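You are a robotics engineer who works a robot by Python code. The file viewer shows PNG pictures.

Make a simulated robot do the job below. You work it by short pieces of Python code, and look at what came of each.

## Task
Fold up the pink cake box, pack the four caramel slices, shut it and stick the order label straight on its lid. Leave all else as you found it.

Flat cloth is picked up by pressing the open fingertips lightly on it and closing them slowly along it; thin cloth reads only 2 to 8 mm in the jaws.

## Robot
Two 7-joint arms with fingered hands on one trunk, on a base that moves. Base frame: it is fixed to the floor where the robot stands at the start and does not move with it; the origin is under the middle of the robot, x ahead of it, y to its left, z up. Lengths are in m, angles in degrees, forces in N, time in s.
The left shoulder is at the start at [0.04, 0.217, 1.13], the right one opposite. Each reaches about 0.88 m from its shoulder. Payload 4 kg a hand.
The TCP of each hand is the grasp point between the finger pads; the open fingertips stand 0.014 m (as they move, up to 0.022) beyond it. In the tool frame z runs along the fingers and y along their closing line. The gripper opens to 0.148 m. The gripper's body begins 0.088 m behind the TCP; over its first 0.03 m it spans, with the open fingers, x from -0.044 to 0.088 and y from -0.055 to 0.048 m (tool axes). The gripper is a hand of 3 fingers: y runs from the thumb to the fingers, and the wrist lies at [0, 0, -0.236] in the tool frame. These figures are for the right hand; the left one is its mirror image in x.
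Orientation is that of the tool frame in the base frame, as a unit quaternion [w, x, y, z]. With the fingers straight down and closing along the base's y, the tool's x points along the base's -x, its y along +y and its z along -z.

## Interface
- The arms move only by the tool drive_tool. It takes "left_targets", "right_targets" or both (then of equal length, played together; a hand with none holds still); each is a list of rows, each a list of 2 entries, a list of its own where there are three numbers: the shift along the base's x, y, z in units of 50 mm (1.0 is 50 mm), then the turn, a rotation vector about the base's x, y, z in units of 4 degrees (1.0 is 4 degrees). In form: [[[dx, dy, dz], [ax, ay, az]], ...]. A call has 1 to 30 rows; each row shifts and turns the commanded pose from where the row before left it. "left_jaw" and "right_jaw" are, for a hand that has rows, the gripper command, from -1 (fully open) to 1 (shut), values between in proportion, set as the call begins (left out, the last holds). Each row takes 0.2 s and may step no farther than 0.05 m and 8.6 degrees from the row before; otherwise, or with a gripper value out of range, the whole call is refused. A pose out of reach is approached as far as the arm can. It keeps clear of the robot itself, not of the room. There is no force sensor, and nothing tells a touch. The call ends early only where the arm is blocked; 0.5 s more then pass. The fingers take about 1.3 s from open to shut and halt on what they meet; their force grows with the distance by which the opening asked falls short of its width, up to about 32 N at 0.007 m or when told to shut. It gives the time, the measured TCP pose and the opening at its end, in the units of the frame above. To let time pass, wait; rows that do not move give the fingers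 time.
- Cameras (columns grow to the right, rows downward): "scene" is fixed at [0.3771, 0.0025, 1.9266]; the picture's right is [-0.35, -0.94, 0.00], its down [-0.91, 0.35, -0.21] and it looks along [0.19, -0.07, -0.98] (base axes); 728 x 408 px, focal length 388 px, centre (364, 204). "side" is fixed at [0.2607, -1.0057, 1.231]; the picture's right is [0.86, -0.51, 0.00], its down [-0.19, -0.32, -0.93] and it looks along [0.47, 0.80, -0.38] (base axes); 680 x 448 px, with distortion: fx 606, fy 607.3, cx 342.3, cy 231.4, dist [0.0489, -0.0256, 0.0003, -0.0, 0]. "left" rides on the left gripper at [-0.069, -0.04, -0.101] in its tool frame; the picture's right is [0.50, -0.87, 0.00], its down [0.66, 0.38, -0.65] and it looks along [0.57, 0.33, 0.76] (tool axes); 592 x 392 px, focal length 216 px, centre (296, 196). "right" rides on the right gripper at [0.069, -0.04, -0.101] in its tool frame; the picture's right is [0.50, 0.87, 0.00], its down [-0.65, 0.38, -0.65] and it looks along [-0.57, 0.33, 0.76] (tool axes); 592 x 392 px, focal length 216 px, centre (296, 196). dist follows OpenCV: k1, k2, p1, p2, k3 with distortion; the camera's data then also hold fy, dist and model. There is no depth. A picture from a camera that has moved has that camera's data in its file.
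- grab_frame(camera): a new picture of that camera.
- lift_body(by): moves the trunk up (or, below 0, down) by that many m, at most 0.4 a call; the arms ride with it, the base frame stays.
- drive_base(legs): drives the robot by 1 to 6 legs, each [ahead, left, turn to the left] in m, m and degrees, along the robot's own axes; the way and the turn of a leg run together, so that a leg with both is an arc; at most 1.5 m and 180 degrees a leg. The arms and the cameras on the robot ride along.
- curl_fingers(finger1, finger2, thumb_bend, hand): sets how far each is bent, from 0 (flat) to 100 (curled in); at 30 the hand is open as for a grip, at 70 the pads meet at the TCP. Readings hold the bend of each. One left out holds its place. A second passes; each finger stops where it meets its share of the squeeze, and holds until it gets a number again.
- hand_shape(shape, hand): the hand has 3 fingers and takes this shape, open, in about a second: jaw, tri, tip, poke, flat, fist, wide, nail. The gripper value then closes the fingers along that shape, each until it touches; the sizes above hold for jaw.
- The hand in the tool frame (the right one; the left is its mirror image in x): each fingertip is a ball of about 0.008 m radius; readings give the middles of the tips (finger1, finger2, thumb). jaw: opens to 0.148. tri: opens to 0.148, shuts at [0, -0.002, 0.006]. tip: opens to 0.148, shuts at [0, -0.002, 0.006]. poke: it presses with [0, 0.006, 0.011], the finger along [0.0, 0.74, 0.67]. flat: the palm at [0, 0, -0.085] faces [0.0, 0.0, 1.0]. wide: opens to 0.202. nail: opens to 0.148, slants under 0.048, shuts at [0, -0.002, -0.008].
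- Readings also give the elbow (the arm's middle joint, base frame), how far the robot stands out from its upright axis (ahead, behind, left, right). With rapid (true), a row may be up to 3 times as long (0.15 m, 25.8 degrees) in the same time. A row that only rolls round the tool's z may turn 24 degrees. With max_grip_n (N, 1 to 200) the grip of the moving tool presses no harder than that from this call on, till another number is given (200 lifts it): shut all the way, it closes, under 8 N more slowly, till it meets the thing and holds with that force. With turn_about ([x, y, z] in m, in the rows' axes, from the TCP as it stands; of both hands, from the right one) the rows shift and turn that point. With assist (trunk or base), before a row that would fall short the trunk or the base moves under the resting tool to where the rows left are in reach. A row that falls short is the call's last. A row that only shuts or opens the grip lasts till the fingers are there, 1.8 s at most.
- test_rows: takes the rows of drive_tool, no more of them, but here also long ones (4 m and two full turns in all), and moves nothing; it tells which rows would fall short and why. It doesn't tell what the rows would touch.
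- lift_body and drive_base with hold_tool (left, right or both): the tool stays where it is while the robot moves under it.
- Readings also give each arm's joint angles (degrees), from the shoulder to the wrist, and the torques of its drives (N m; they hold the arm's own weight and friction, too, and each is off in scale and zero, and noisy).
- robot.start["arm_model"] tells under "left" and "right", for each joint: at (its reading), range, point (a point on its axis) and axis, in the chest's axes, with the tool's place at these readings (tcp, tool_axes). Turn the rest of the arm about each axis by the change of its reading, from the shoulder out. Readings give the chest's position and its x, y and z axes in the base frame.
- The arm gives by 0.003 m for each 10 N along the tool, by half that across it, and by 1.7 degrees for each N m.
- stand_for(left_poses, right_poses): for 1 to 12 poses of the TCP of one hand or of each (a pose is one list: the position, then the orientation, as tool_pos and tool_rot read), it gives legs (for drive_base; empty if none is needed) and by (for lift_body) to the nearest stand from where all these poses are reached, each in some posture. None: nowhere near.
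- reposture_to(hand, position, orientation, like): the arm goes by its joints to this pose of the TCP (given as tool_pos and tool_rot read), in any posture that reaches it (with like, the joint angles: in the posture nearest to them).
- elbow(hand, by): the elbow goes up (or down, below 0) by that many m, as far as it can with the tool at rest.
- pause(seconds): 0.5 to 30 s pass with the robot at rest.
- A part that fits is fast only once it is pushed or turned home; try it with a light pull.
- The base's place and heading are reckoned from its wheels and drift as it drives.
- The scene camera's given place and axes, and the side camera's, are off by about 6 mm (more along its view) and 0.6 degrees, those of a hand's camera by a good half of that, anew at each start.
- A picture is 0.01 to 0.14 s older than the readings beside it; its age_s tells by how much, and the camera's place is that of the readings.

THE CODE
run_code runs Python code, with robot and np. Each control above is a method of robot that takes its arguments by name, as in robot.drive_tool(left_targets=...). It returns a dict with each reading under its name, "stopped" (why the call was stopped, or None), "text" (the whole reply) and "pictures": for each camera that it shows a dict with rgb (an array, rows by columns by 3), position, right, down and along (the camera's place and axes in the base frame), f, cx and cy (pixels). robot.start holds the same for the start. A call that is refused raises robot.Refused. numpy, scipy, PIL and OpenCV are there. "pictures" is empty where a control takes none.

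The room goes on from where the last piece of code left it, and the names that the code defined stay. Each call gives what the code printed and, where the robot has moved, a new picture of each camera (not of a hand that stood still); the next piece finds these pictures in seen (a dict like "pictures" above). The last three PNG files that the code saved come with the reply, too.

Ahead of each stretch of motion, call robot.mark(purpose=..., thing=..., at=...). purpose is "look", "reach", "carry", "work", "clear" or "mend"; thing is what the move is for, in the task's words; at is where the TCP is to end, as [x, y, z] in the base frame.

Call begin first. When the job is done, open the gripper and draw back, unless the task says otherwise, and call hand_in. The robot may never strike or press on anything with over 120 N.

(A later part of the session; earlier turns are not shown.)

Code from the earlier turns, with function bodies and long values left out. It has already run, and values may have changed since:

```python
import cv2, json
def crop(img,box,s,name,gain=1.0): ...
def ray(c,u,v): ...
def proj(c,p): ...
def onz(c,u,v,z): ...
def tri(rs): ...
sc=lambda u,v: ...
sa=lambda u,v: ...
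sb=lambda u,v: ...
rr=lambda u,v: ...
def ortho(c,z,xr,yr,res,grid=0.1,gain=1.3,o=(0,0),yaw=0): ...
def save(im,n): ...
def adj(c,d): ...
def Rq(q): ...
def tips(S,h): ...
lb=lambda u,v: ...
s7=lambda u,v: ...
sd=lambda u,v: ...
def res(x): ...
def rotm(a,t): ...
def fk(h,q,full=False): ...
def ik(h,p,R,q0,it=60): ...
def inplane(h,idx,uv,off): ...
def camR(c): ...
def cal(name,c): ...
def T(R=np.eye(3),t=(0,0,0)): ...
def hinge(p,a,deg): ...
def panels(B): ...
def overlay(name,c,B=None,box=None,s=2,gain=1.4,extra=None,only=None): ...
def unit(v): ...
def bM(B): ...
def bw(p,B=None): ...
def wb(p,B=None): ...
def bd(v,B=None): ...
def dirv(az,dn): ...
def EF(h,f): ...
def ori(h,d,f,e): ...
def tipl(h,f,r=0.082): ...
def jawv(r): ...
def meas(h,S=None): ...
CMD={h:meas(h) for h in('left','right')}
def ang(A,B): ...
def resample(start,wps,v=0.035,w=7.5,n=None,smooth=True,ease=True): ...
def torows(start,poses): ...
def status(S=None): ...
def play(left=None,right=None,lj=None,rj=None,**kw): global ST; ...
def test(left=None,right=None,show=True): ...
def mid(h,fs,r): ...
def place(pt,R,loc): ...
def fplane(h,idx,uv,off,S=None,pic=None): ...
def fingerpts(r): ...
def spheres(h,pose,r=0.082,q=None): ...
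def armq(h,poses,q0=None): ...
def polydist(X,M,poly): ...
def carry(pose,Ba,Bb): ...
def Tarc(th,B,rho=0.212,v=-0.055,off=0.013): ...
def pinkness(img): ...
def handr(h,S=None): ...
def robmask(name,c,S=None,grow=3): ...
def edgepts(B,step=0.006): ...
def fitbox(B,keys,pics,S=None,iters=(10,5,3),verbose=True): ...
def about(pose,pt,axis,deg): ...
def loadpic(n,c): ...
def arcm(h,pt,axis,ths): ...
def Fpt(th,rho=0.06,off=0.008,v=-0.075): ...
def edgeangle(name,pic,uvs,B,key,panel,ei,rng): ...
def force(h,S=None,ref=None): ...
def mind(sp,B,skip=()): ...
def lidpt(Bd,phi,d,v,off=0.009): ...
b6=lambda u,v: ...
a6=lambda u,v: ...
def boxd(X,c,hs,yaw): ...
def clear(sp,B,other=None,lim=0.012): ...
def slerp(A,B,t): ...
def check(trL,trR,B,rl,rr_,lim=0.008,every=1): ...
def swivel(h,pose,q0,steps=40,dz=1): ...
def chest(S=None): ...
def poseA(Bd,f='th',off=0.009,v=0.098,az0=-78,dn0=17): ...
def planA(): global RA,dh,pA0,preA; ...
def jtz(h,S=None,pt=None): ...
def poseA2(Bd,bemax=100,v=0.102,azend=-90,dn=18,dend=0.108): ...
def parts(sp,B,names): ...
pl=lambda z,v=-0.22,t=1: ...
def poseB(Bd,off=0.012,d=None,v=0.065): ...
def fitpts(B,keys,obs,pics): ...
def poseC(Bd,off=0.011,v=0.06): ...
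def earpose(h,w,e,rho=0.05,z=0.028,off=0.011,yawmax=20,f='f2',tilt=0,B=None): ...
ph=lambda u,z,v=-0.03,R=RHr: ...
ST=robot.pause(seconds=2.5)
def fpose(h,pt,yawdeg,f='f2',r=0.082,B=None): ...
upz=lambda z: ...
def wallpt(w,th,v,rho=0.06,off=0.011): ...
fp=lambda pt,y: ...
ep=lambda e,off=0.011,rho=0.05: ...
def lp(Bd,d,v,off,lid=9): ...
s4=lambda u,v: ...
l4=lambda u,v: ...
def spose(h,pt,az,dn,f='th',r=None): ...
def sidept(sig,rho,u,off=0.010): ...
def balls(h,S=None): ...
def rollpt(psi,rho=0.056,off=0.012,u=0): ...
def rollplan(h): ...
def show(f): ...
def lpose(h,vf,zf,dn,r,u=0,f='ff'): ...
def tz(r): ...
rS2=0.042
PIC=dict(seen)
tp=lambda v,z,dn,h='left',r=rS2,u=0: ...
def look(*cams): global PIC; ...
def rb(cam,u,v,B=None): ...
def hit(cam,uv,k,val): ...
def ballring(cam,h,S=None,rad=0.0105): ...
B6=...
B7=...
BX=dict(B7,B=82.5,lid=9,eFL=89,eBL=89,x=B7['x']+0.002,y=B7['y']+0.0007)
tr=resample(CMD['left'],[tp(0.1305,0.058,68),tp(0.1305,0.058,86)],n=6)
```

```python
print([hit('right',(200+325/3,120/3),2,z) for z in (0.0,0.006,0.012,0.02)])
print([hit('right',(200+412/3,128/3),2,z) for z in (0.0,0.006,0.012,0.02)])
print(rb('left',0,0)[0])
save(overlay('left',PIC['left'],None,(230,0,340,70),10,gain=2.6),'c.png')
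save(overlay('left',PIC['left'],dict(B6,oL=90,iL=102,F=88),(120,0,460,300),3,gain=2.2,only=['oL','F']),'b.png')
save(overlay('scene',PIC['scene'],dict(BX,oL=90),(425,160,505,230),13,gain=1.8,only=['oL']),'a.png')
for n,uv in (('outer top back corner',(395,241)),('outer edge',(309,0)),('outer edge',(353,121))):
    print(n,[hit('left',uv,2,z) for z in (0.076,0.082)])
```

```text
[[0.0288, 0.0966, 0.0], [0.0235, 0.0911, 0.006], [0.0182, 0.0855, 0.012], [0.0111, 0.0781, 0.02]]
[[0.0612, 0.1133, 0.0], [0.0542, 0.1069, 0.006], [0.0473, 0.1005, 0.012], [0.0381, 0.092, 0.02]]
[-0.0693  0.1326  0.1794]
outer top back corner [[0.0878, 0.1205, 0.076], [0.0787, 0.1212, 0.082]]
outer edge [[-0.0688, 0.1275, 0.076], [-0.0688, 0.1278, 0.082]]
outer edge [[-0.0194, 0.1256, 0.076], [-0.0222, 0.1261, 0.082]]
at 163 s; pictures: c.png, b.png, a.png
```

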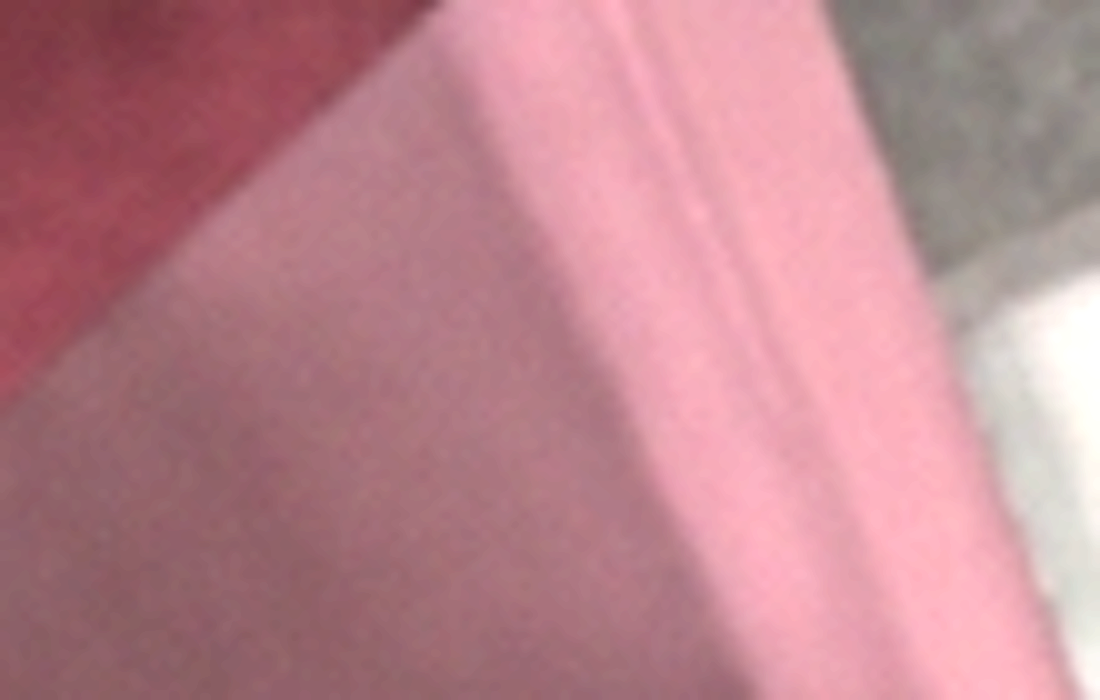

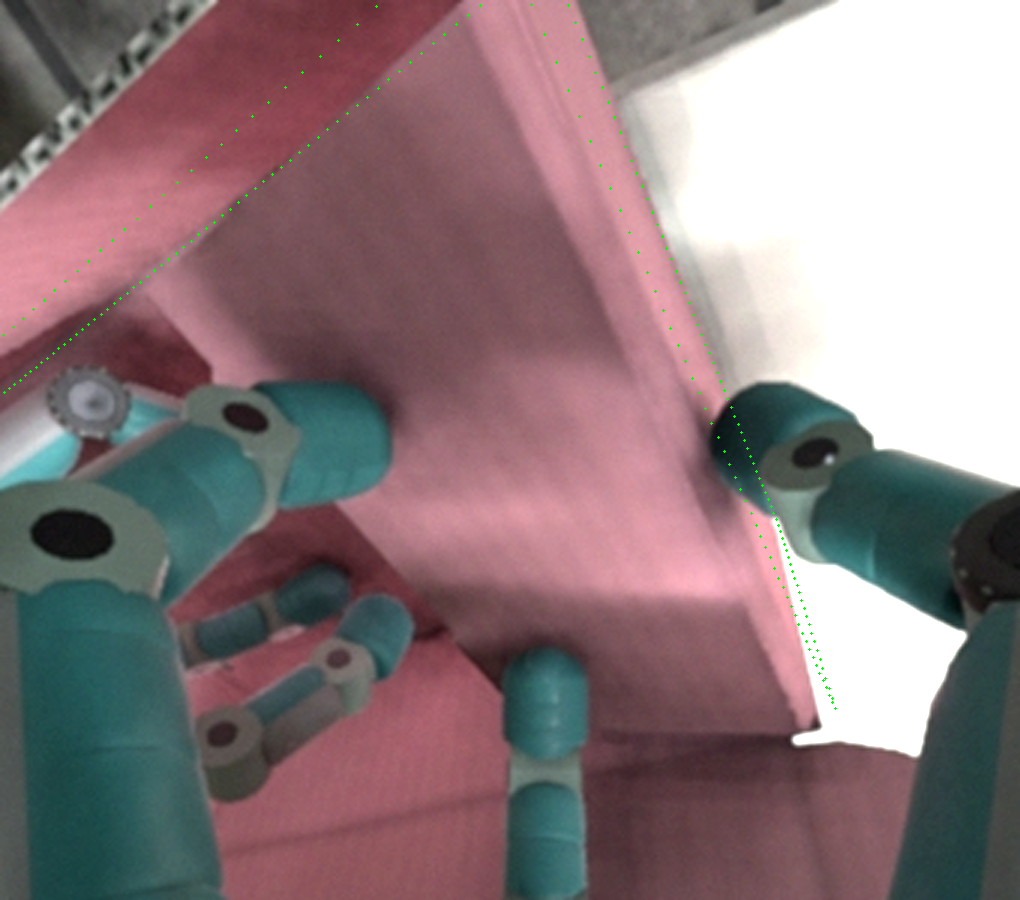

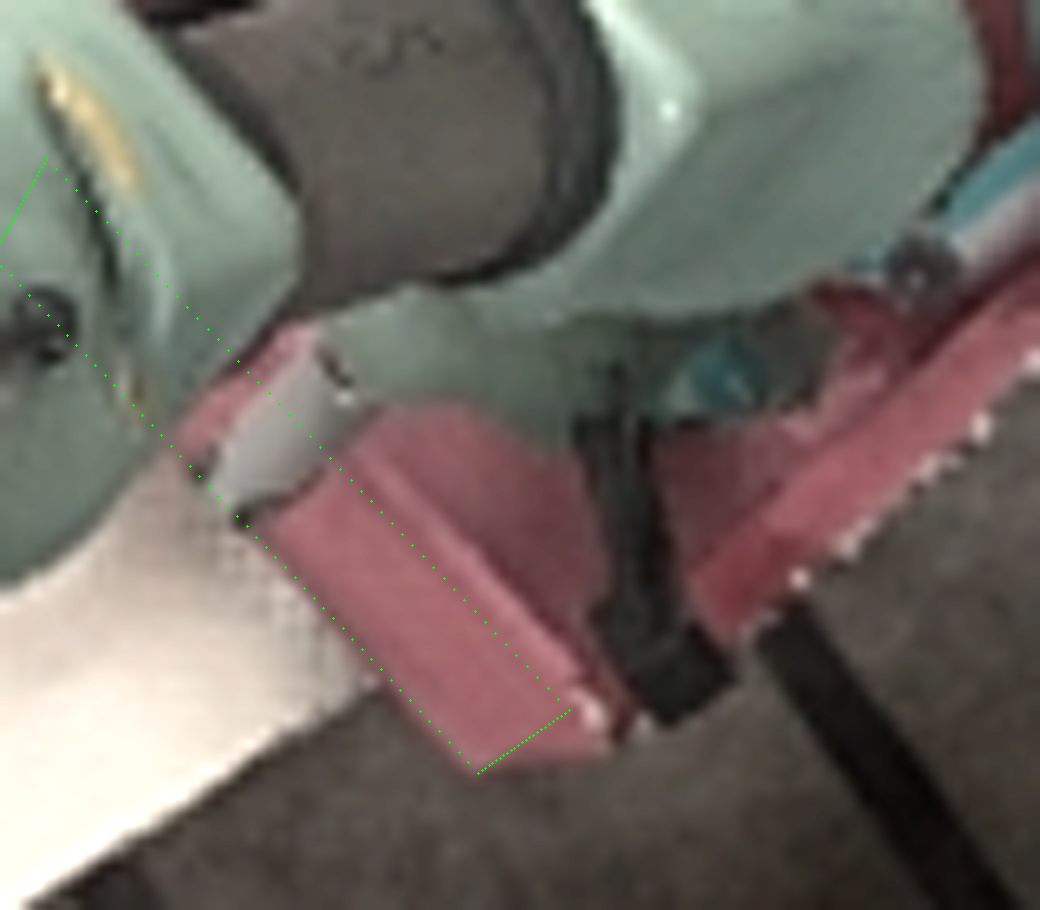

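```python
def fp(vf,zf,dn,h='left',r=rS2,u=0): return lpose(h,vf,zf,dn,r,u=u,f='ff')
def shot(tag):
    look('right','left')
    a=overlay('right',PIC['right'],None,(260,0,500,130),2.5,gain=2.5);b=overlay('left',PIC['left'],None,(215,0,345,65),5,gain=2.3)
    im=np.hstack([a[:325],b[:325]]);cv2.putText(im,tag,(5,20),0,0.7,(0,255,0),2)
    print(tag,np.round(wb(balls('left')),4).tolist(),np.round((meas('left')[0]-CMD['left'][0])*1000,1))
    return im
ims=[]
robot.mark(purpose='mend',thing='left inner side panel of the pink cake box',at=fp(0.071,0.099,66)[0].tolist())
for vf,zf,dn in((0.066,0.083,79),(0.068,0.090,73),(0.071,0.099,66)):
    play(left=resample(CMD['left'],[fp(vf,zf,dn)],n=2,smooth=False,ease=False));ims.append(shot('z %.3f'%zf))
save(np.vstack(ims),'a.png')
```

```text
z 0.083 [[-0.0367, 0.064, 0.0849], [0.0423, 0.0616, 0.0858], [0.0009, 0.1333, 0.0736]] [0.4 1.5 3. ]
z 0.090 [[-0.0406, 0.0714, 0.0918], [0.038, 0.0716, 0.0913], [-0.002, 0.1341, 0.0723]] [-1.9  1.   1.8]
z 0.099 [[-0.0395, 0.0736, 0.1006], [0.0376, 0.0726, 0.0996], [-0.0018, 0.1344, 0.0724]] [-1.9  1.3  0.8]
at 167 s; pictures: scene, left, side, a.png
```

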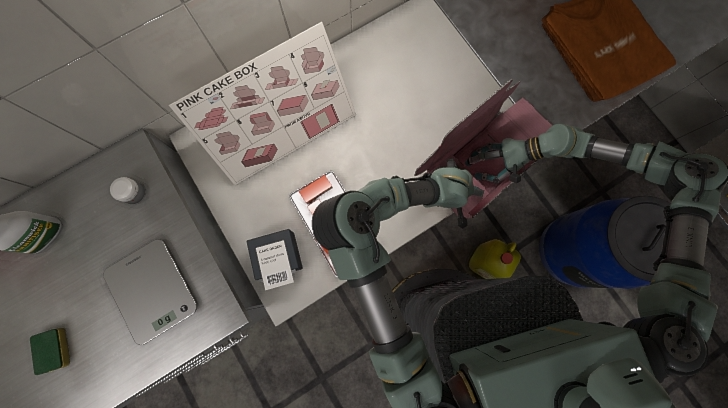

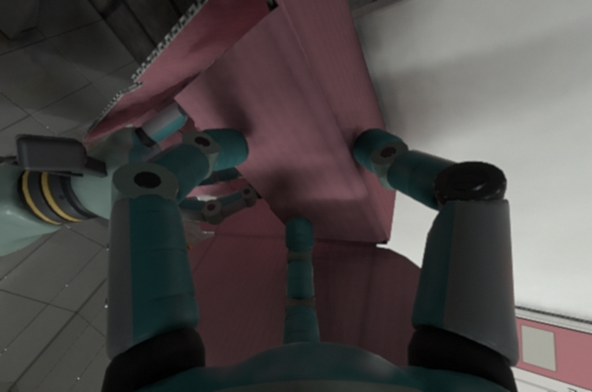

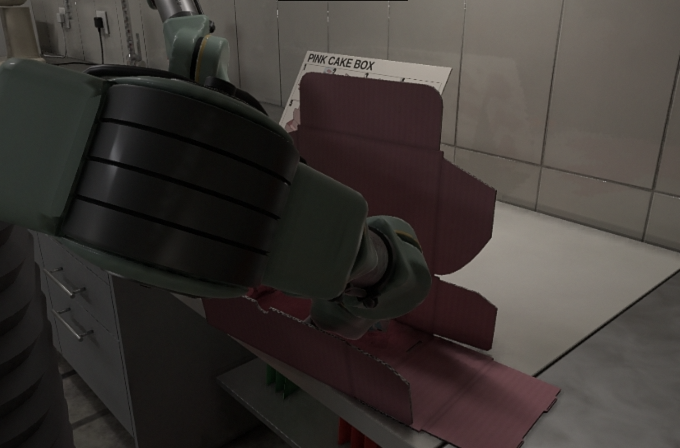

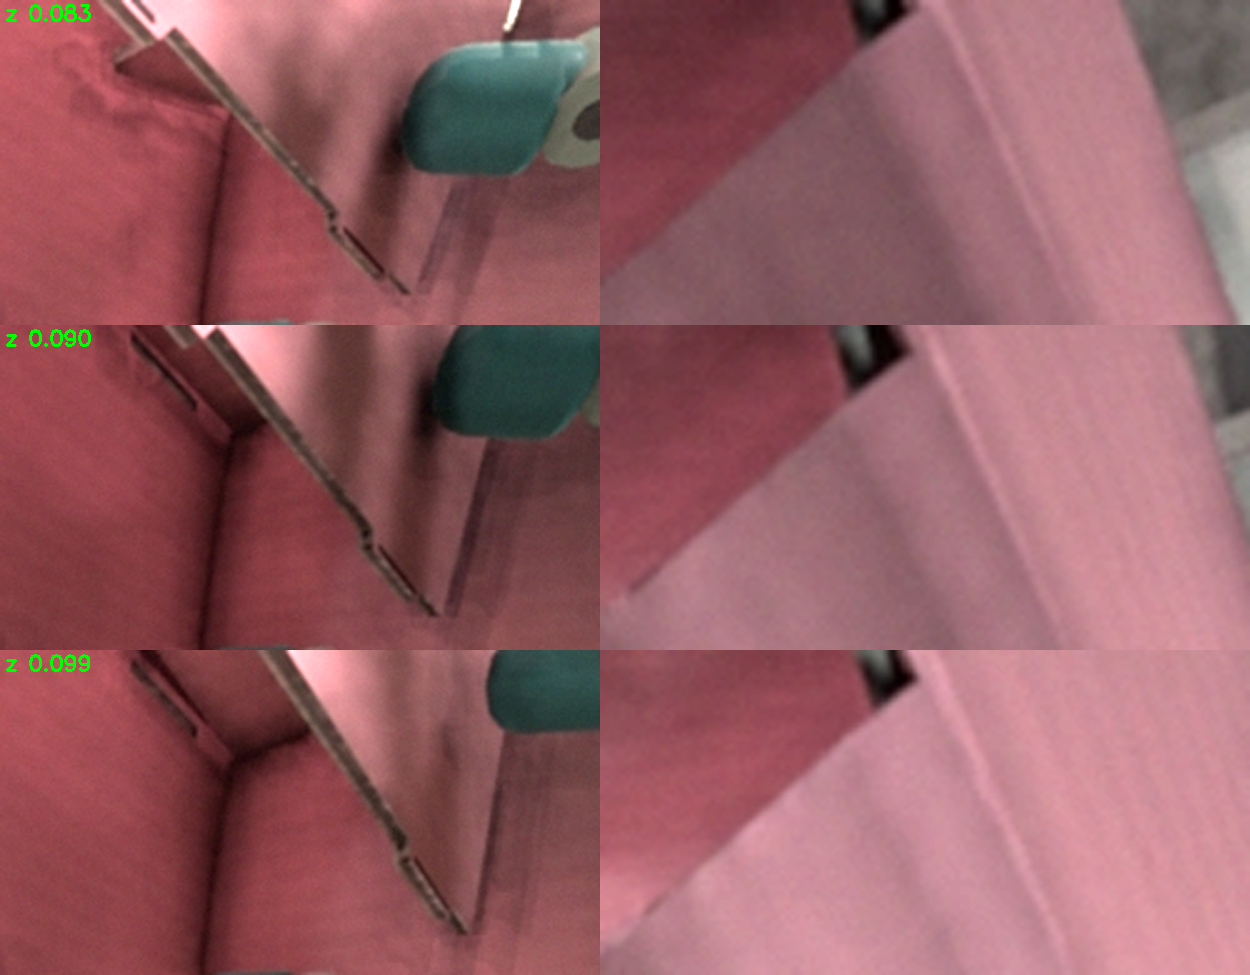

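```python
ims=[]
robot.mark(purpose='work',thing='left inner side panel of the pink cake box',at=fp(0.076,0.078,62)[0].tolist())
play(left=resample(CMD['left'],[fp(0.075,0.078,62)],n=3,smooth=False,ease=False));ims.append(shot('z 0.078'))
save(np.vstack(ims),'a.png');status()
```

```text
z 0.078 [[-0.0394, 0.0768, 0.081], [0.0369, 0.0747, 0.0803], [-0.0015, 0.1344, 0.0488]] [-1.6  0.6  2.2]
t 168.1 stopped: None
left pos [ 0.5364 -0.3219  0.8958] err mm [-1.6  0.6  2.2] deg 0.1 open 0.0673 bend [51.0, 52.0, 52.0] 
   q [102.3, 15.2, -125.0, 109.9, 78.3, -38.2, 52.8] tq [15.8, 0.49, 4.49, -0.03, -0.05, -0.27, 0.06] 
   tips(box) [[-0.0369, 0.0786, 0.0811], [0.0343, 0.0766, 0.0804], [-0.0015, 0.1323, 0.0511]]
right pos [ 0.5864 -0.4203  0.8484] err mm [ 0.1  2.2 10.7] deg 0.2 open 0.0502 bend [57.0, 56.0, 56.0] 
   q [79.4, 46.9, -112.5, 87.8, -40.1, 34.8, 144.9] tq [7.32, 2.15, -1.46, 0.2, -1.47, -0.22, -0.15] 
   tips(box) [[0.0268, 0.0088, 0.0501], [0.0306, -0.032, 0.0117], [-0.0146, 0.0016, 0.0123]]
at 168 s; pictures: scene, left, side, a.png
```

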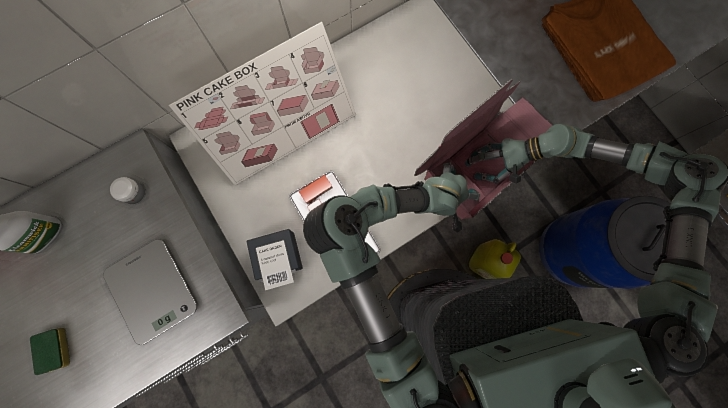

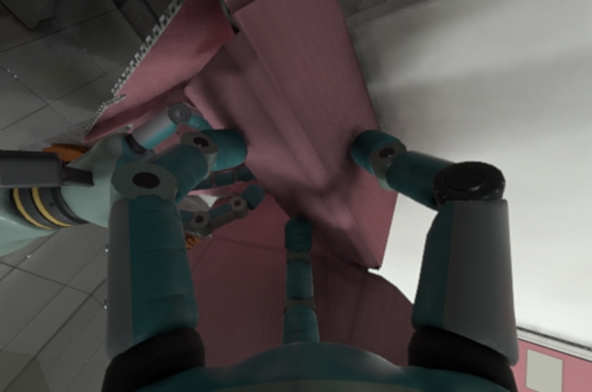

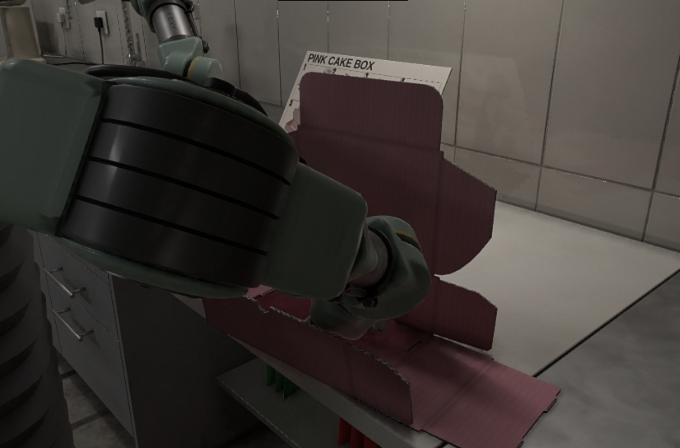

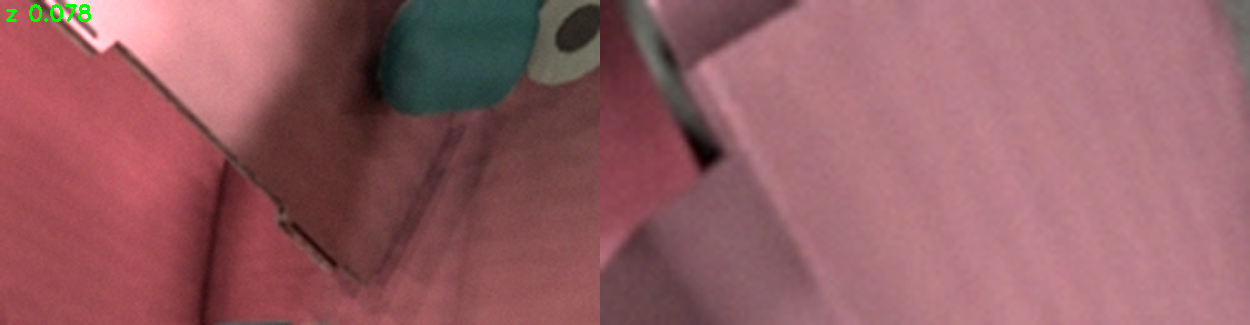

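```python
ims=[]
robot.mark(purpose='work',thing='left inner side panel of the pink cake box',at=fp(0.0765,0.060,62)[0].tolist())
play(left=resample(CMD['left'],[fp(0.0755,0.060,63)],n=3,smooth=False,ease=False));ims.append(shot('z 0.060'))
save(np.vstack(ims),'a.png');status()
```

```text
z 0.060 [[-0.0407, 0.073, 0.0654], [0.0396, 0.0721, 0.0642], [-0.0008, 0.1345, 0.0336]] [-0.3 -1.3  4.3]
t 169.3 stopped: None
left pos [ 0.5375 -0.3233  0.8803] err mm [-0.3 -1.3  4.3] deg 0.4 open 0.0695 bend [51.0, 50.0, 51.0] 
   q [100.5, 14.5, -125.5, 108.5, 77.6, -38.1, 52.3] tq [13.55, 0.49, 1.9, 0.22, 0.49, -0.63, 0.01] 
   tips(box) [[-0.0381, 0.0749, 0.0656], [0.0371, 0.074, 0.0644], [-0.0008, 0.1323, 0.0359]]
right pos [ 0.5866 -0.4204  0.8486] err mm [ 0.3  2.1 10.9] deg 0.3 open 0.0496 bend [57.0, 56.0, 57.0] 
   q [79.4, 46.9, -112.5, 87.8, -40.0, 34.6, 145.0] tq [6.65, 1.33, -1.81, -0.12, -1.65, 0.05, -0.21] 
   tips(box) [[0.027, 0.0086, 0.0503], [0.0298, -0.0333, 0.0117], [-0.0136, 0.0022, 0.0118]]
at 169 s; pictures: scene, left, side, a.png
```

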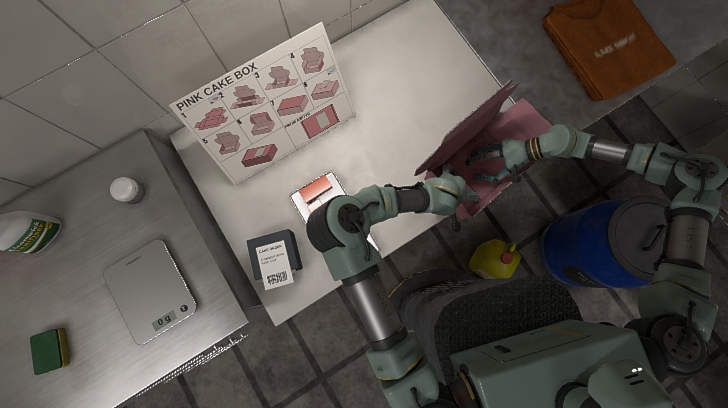

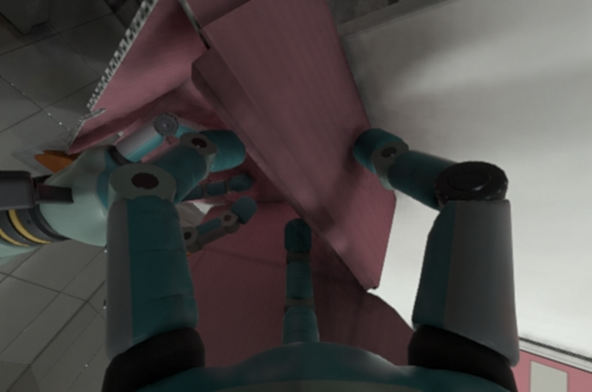

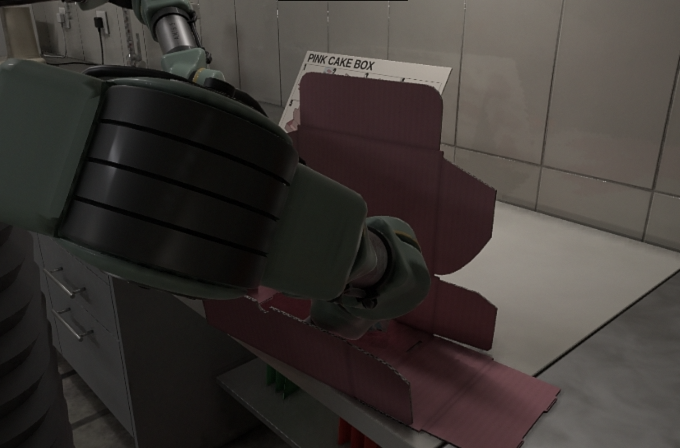

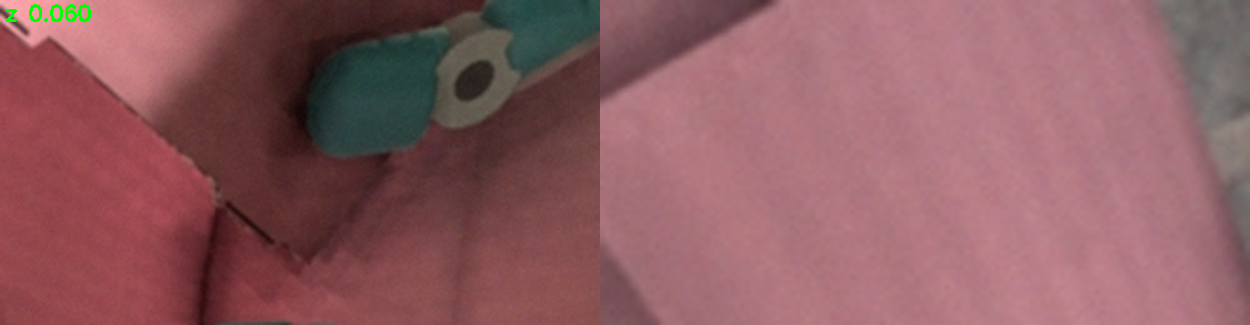

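```python
tr=resample(CMD['left'],[fp(0.079,0.051,71),fp(0.087,0.041,81),fp(0.096,0.033,89)],n=6)
robot.mark(purpose='work',thing='left inner side panel of the pink cake box',at=tr[-1][0].tolist())
play(left=tr);status()
look('right');save(overlay('right',PIC['right'],None,(200,0,560,200),3,gain=2.4),'a.png');print(np.round(wb(balls('left')),4))
```

```text
t 171.1 stopped: None
left pos [ 0.5355 -0.3165  0.8816] err mm [  4.7 -13.1  22. ] deg 3.8 open 0.0725 bend [49.0, 49.0, 51.0] 
   q [105.1, 1.8, -127.3, 94.1, 118.5, -57.2, 34.5] tq [-1.55, 2.46, -13.15, 7.17, 2.07, -5.11, -0.05] 
   tips(box) [[-0.0373, 0.0762, 0.0589], [0.0367, 0.0755, 0.06], [-0.0003, 0.1461, 0.0524]]
right pos [ 0.5863 -0.4202  0.8485] err mm [-0.   2.3 10.8] deg 0.4 open 0.0501 bend [57.0, 56.0, 56.0] 
   q [79.5, 46.6, -112.6, 87.8, -40.0, 34.4, 145.3] tq [7.8, 2.96, -2.3, -0.09, -1.78, -0.05, -0.11] 
   tips(box) [[0.0267, 0.0089, 0.0503], [0.0307, -0.0317, 0.0117], [-0.0143, 0.0018, 0.013]]
[[-0.0397  0.0743  0.058 ]
 [ 0.0391  0.0736  0.0591]
 [-0.0003  0.149   0.0512]]
at 171 s; pictures: scene, left, side, a.png
```

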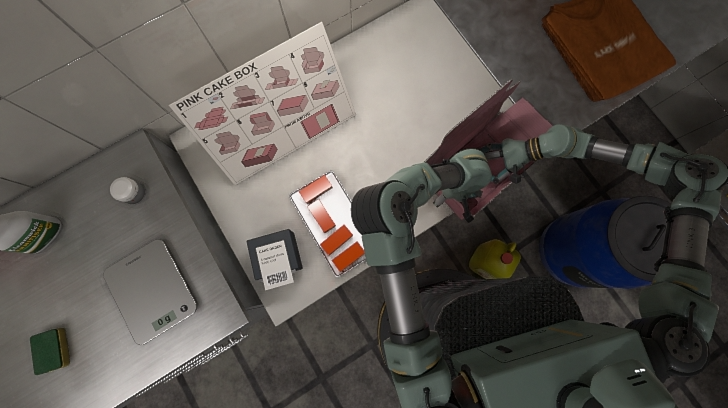

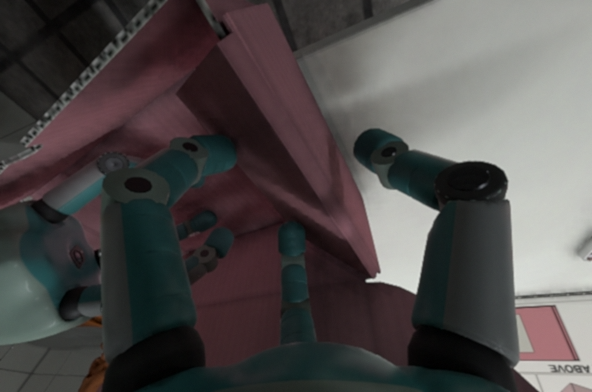

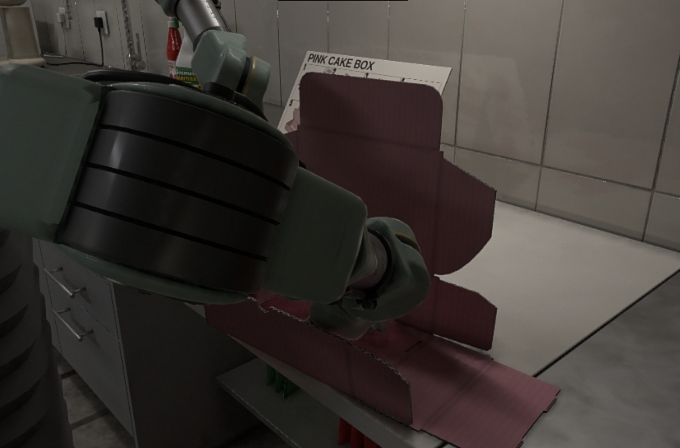

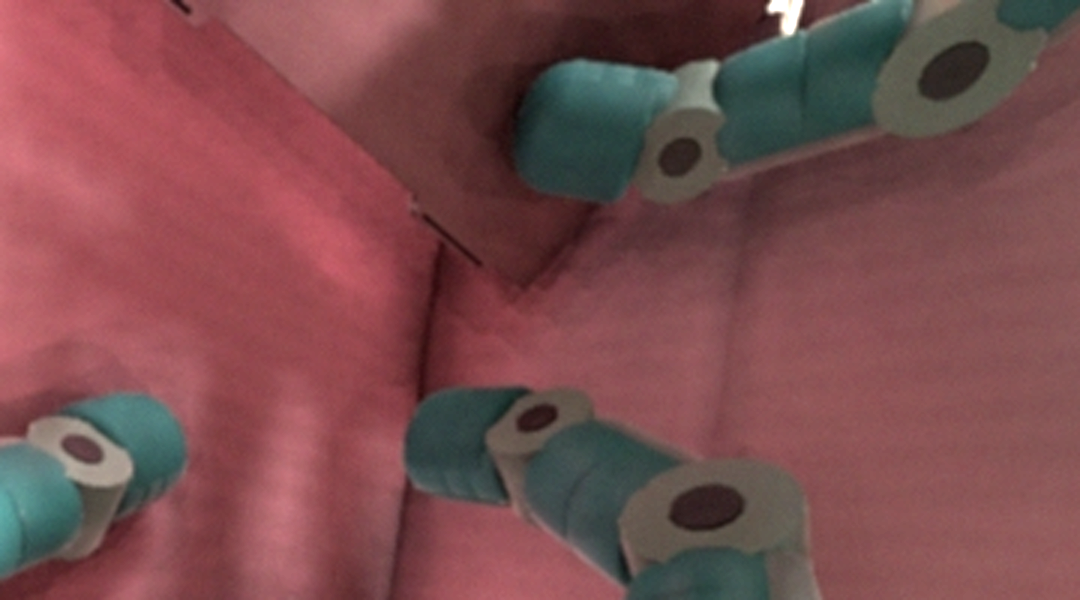

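```python
look()
save(overlay('left',PIC['left'],None,(160,0,300,90),9,gain=2.4),'a.png')
save(overlay('left',PIC['left'],None,(300,200,420,300),9,gain=2.6),'b.png')
save(overlay('left',PIC['left'],dict(B6,oL=90,iL=132,F=80),(0,0,460,330),2.6,gain=2.2,only=['oL','F','iL']),'c.png')
print(rb('left',0,0)[0])
print([hit('right',(200+520/3,290/3),0,u) for u in (0.073,0.076)],[hit('right',(200+215/3,20/3),2,z) for z in (0.02,0.025,0.03)])
```

```text
[-0.0692  0.1499  0.1546]
[[0.073, 0.0647, 0.0325], [0.076, 0.0663, 0.0307]] [[-0.0171, 0.0774, 0.02], [-0.0201, 0.0727, 0.025], [-0.0231, 0.0679, 0.03]]
at 171 s; pictures: a.png, b.png, c.png
```

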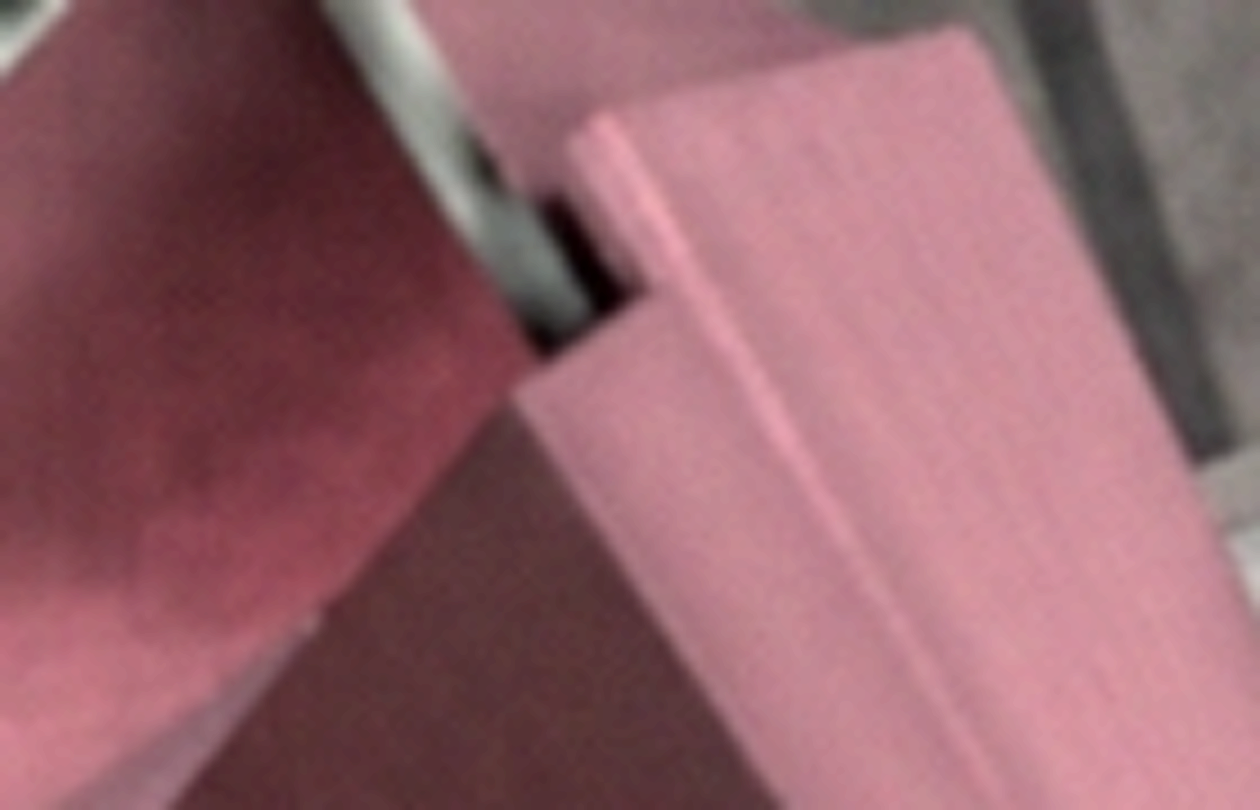

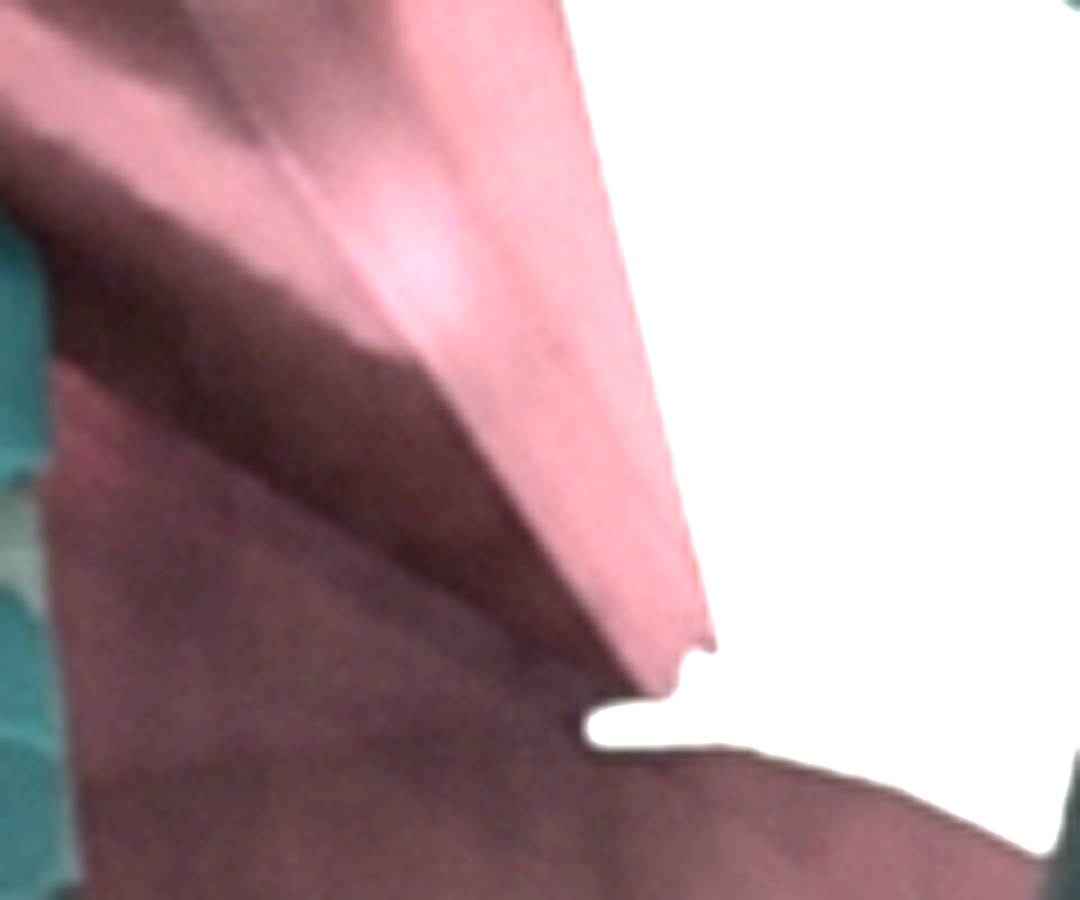

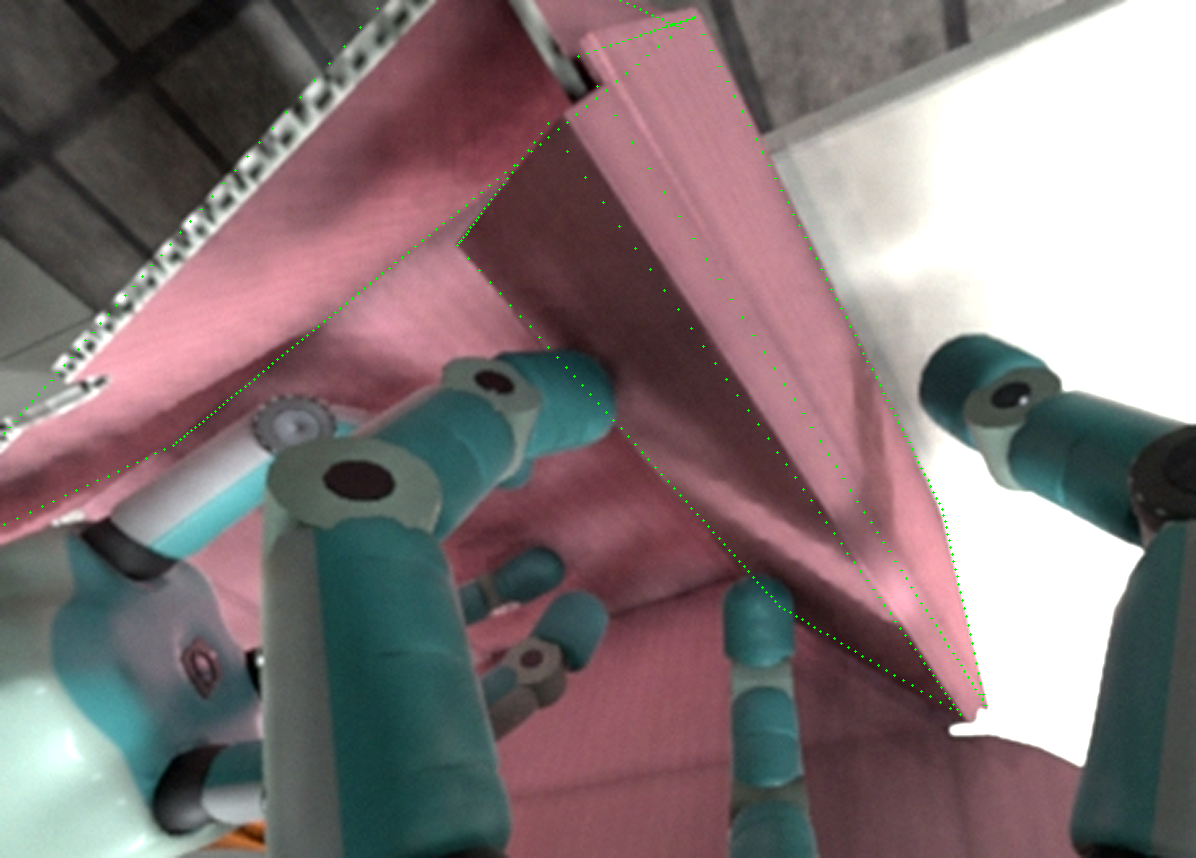

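```python
WP=[fp(0.076,0.062,67),fp(0.075,0.094,63,u=-0.006),fp(0.075,0.099,63,u=-0.03),fp(0.075,0.098,63,u=-0.066)]
tr=resample(CMD['left'],WP,v=0.02,w=7.5)
check(tr[3:],None,dict(BX,oL=89,iL=95,F=80),rS2,0.033,lim=0.005)
robot.mark(purpose='mend',thing='front wall of the pink cake box',at=tr[-1][0].tolist())
play(left=tr);status();print(np.round(wb(balls('left')),4))
look('left');save(overlay('left',PIC['left'],dict(B6,oL=89,iL=98,F=80),(100,0,460,330),3,gain=2.0,only=['oL','F','iL']),'c.png')
```

```text
0 L {'eFL': 'th2 5', 'oL': 'th2 -1', 'iL': 'f22 -9'} R {}
1 L {'eFL': 'th2 1', 'oL': 'th2 -3', 'iL': 'f12 -6'} R {}
2 L {'eFL': 'th2 -0', 'oL': 'th2 -4', 'iL': 'f12 3'} R {}
3 L {'eFL': 'th2 -0', 'oL': 'th2 -4'} R {}
4 L {'eFL': 'th2 0', 'oL': 'th2 -4'} R {}
5 L {'eFL': 'th2 0', 'oL': 'th2 -4'} R {}
N 6 ik 0.0001 0.0 [ 104.   11. -123.  118.   74.  -45.   69.] [  79.   46. -112.   86.  -40.   36.  144.]
t 173.5 stopped: None
left pos [ 0.4748 -0.3426  0.9153] err mm [-1.4  3.1  1.3] deg 0.7 open 0.0683 bend [52.0, 52.0, 51.0] 
   q [104.6, 10.9, -121.5, 119.6, 74.9, -47.3, 70.3] tq [15.32, -1.75, 7.8, -0.36, -0.26, 0.92, 0.07] 
   tips(box) [[-0.1023, 0.0799, 0.0984], [-0.0303, 0.0801, 0.0993], [-0.0661, 0.1368, 0.0715]]
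right pos [ 0.5847 -0.4179  0.848 ] err mm [-1.6  4.6 10.3] deg 0.9 open 0.0484 bend [57.0, 57.0, 57.0] 
   q [79.6, 46.9, -112.6, 88.0, -39.9, 35.0, 145.2] tq [8.34, 2.92, -1.76, -2.35, -2.14, -1.18, -0.39] 
   tips(box) [[0.0262, 0.0114, 0.0498], [0.0295, -0.0284, 0.0105], [-0.0154, 0.0044, 0.012]]
[[-0.1049  0.0781  0.0981]
 [-0.0278  0.0783  0.0991]
 [-0.0661  0.139   0.0693]]
at 173 s; pictures: scene, left, side, c.png
```

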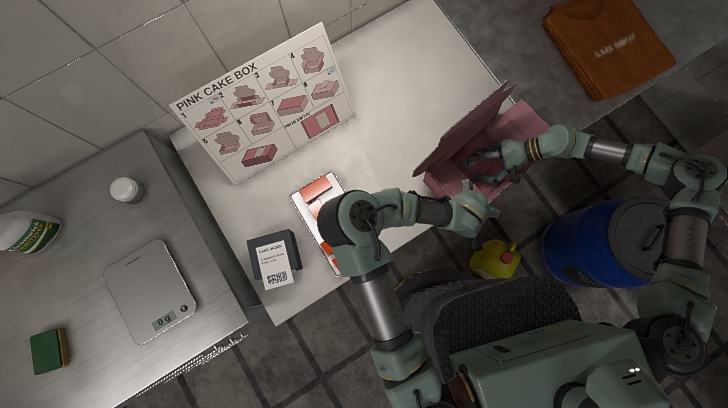

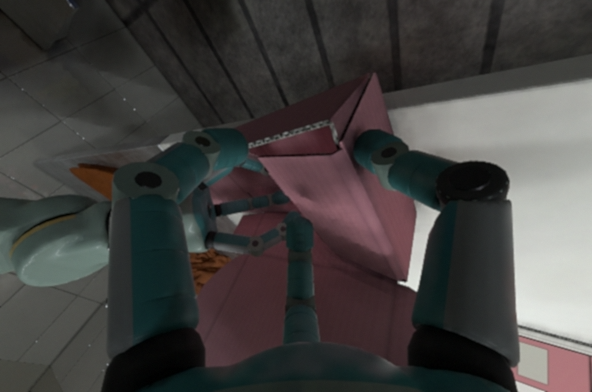

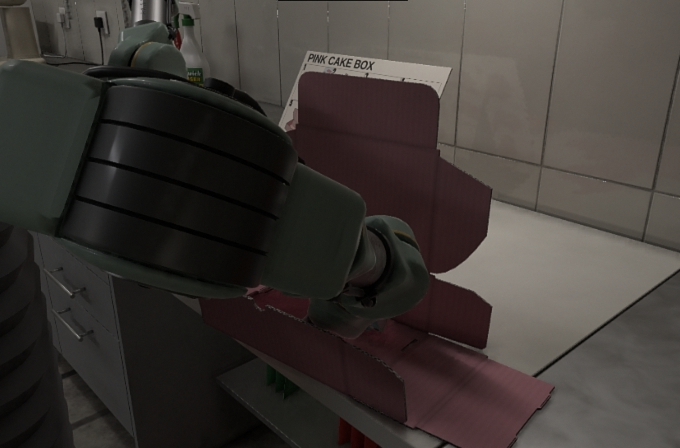

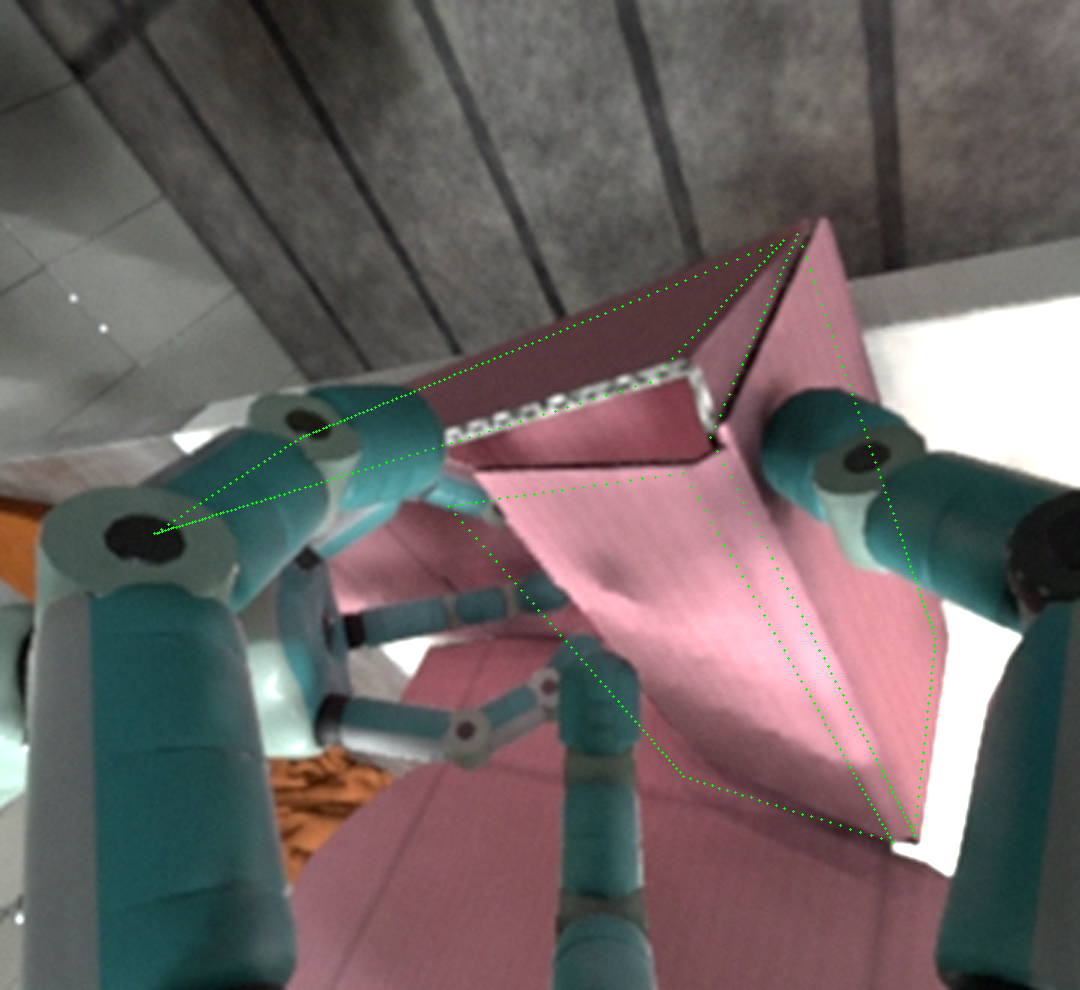

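```python
look()
q=lambda x,y:(100+x/3,y/3)
B9=fitpts(dict(B6,oL=90,iL=105,F=80),['x','y','yaw','oL','iL','F'],[('left','oL',0,q(823,217)),('left','oL',3,q(727,428)),('left','oL',2,q(917,840)),('left','oL',(0,1),q(880,400)),('left','oL',(0,1),q(940,600)),('left','iL',3,q(475,472)),('left','F',(2,3),q(670,364)),('left','F',(2,3),q(460,430)),('left','F',(0,1),q(560,315)),('left','F',(0,1),q(700,258))],PIC)
B10=fitbox(dict(BX,oL=90,iL=105,F=80,y=BX['y']+0.005),['x','y','yaw','F'],{'side':PIC['side'],'scene':PIC['scene']},ST)
print(np.round(wb(balls('left'),B9),4),np.round(wb(balls('left'),B10),4),np.round(wb(panels(B9)['iL'][0],B9),4))
save(overlay('left',PIC['left'],None,(290,90,380,180),11,gain=2.0),'c.png')
```

```text
{'x': 0.5695, 'y': -0.409, 'yaw': 20.0, 'oL': 91.2, 'iL': 102.9, 'F': 80.1} res [ 0.5 -0.6 -0.  -1.2  0.6 -2.2  0.4  0.7 -0.9 -0.9 -0.4  0.5  1.9  2.2]
{'x': (0.5696, 0.0004), 'y': (-0.4086, 0.0004), 'yaw': (20.0, 0.2), 'F': (81.7, 0.8)} [189, 177] med 1.03
[[-0.1047  0.0706  0.0981]
 [-0.0276  0.0718  0.0991]
 [-0.0666  0.132   0.0693]] [[-0.105   0.0704  0.0981]
 [-0.0278  0.0715  0.0991]
 [-0.0668  0.1318  0.0693]] [[-0.076   0.1163  0.0812]
 [ 0.076   0.1163  0.0812]
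 [ 0.073   0.0411  0.0624]
 [-0.073   0.0411  0.0624]]
at 173 s; pictures: c.png
```

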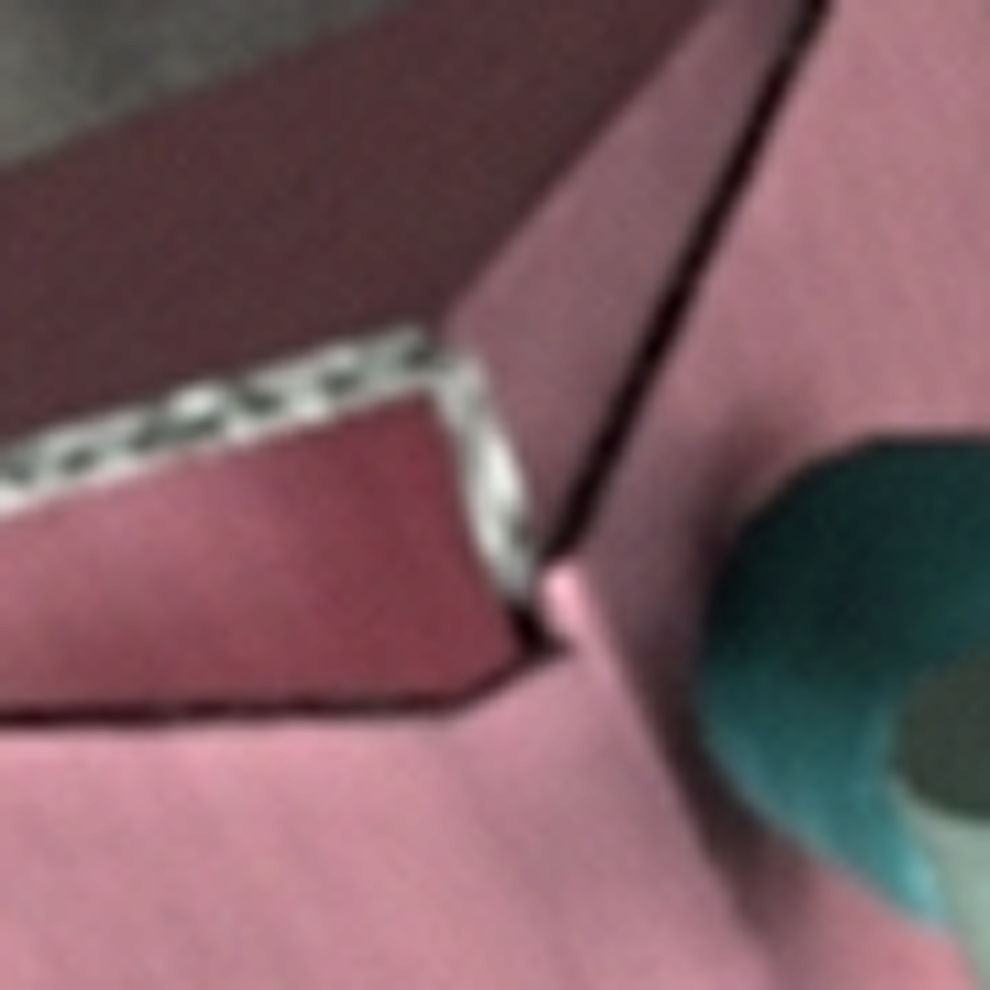

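```python
BX=dict(B10,oL=90,iL=103,F=80)
WP=[fp(0.0735,0.078,63,u=-0.066),fp(0.0745,0.072,63,u=-0.049),fp(0.0755,0.060,63,u=-0.049),fp(0.080,0.049,67,u=-0.049)]
tr=resample(CMD['left'],WP,v=0.012,w=7.5)
robot.mark(purpose='work',thing='front wall and left inner side panel of the pink cake box',at=tr[-1][0].tolist())
play(left=tr);status();print(np.round(wb(balls('left')),4))
look('left','right');save(overlay('left',PIC['left'],dict(BX,oL=89,iL=140,F=88),(100,0,460,330),3,gain=2.0,only=['oL','F','iL']),'c.png')
save(overlay('right',PIC['right'],None,(200,0,560,200),3,gain=2.4),'a.png')
```

```text
t 175.5 stopped: None
left pos [ 0.4871 -0.3265  0.8675] err mm [-1.1  1.6  0.8] deg 0.6 open 0.069 bend [51.0, 52.0, 52.0] 
   q [100.3, 10.6, -125.4, 114.4, 75.6, -44.9, 63.4] tq [16.65, 0.77, 3.55, -1.28, 0.04, -0.74, -0.03] 
   tips(box) [[-0.0873, 0.0828, 0.0506], [-0.0135, 0.0836, 0.0498], [-0.0496, 0.1419, 0.026]]
right pos [ 0.5845 -0.4184  0.8477] err mm [-1.8  4.1 10. ] deg 0.6 open 0.0487 bend [57.0, 56.0, 57.0] 
   q [79.6, 46.8, -112.6, 88.0, -40.0, 35.0, 145.2] tq [8.32, 3.48, -1.88, -2.31, -2.09, -1.07, -0.35] 
   tips(box) [[0.0265, 0.0049, 0.0495], [0.0313, -0.0351, 0.0111], [-0.0149, -0.0026, 0.0116]]
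[[-0.0899  0.081   0.0503]
 [-0.011   0.0818  0.0494]
 [-0.0496  0.1443  0.0239]]
at 175 s; pictures: scene, left, side, c.png, a.png
```

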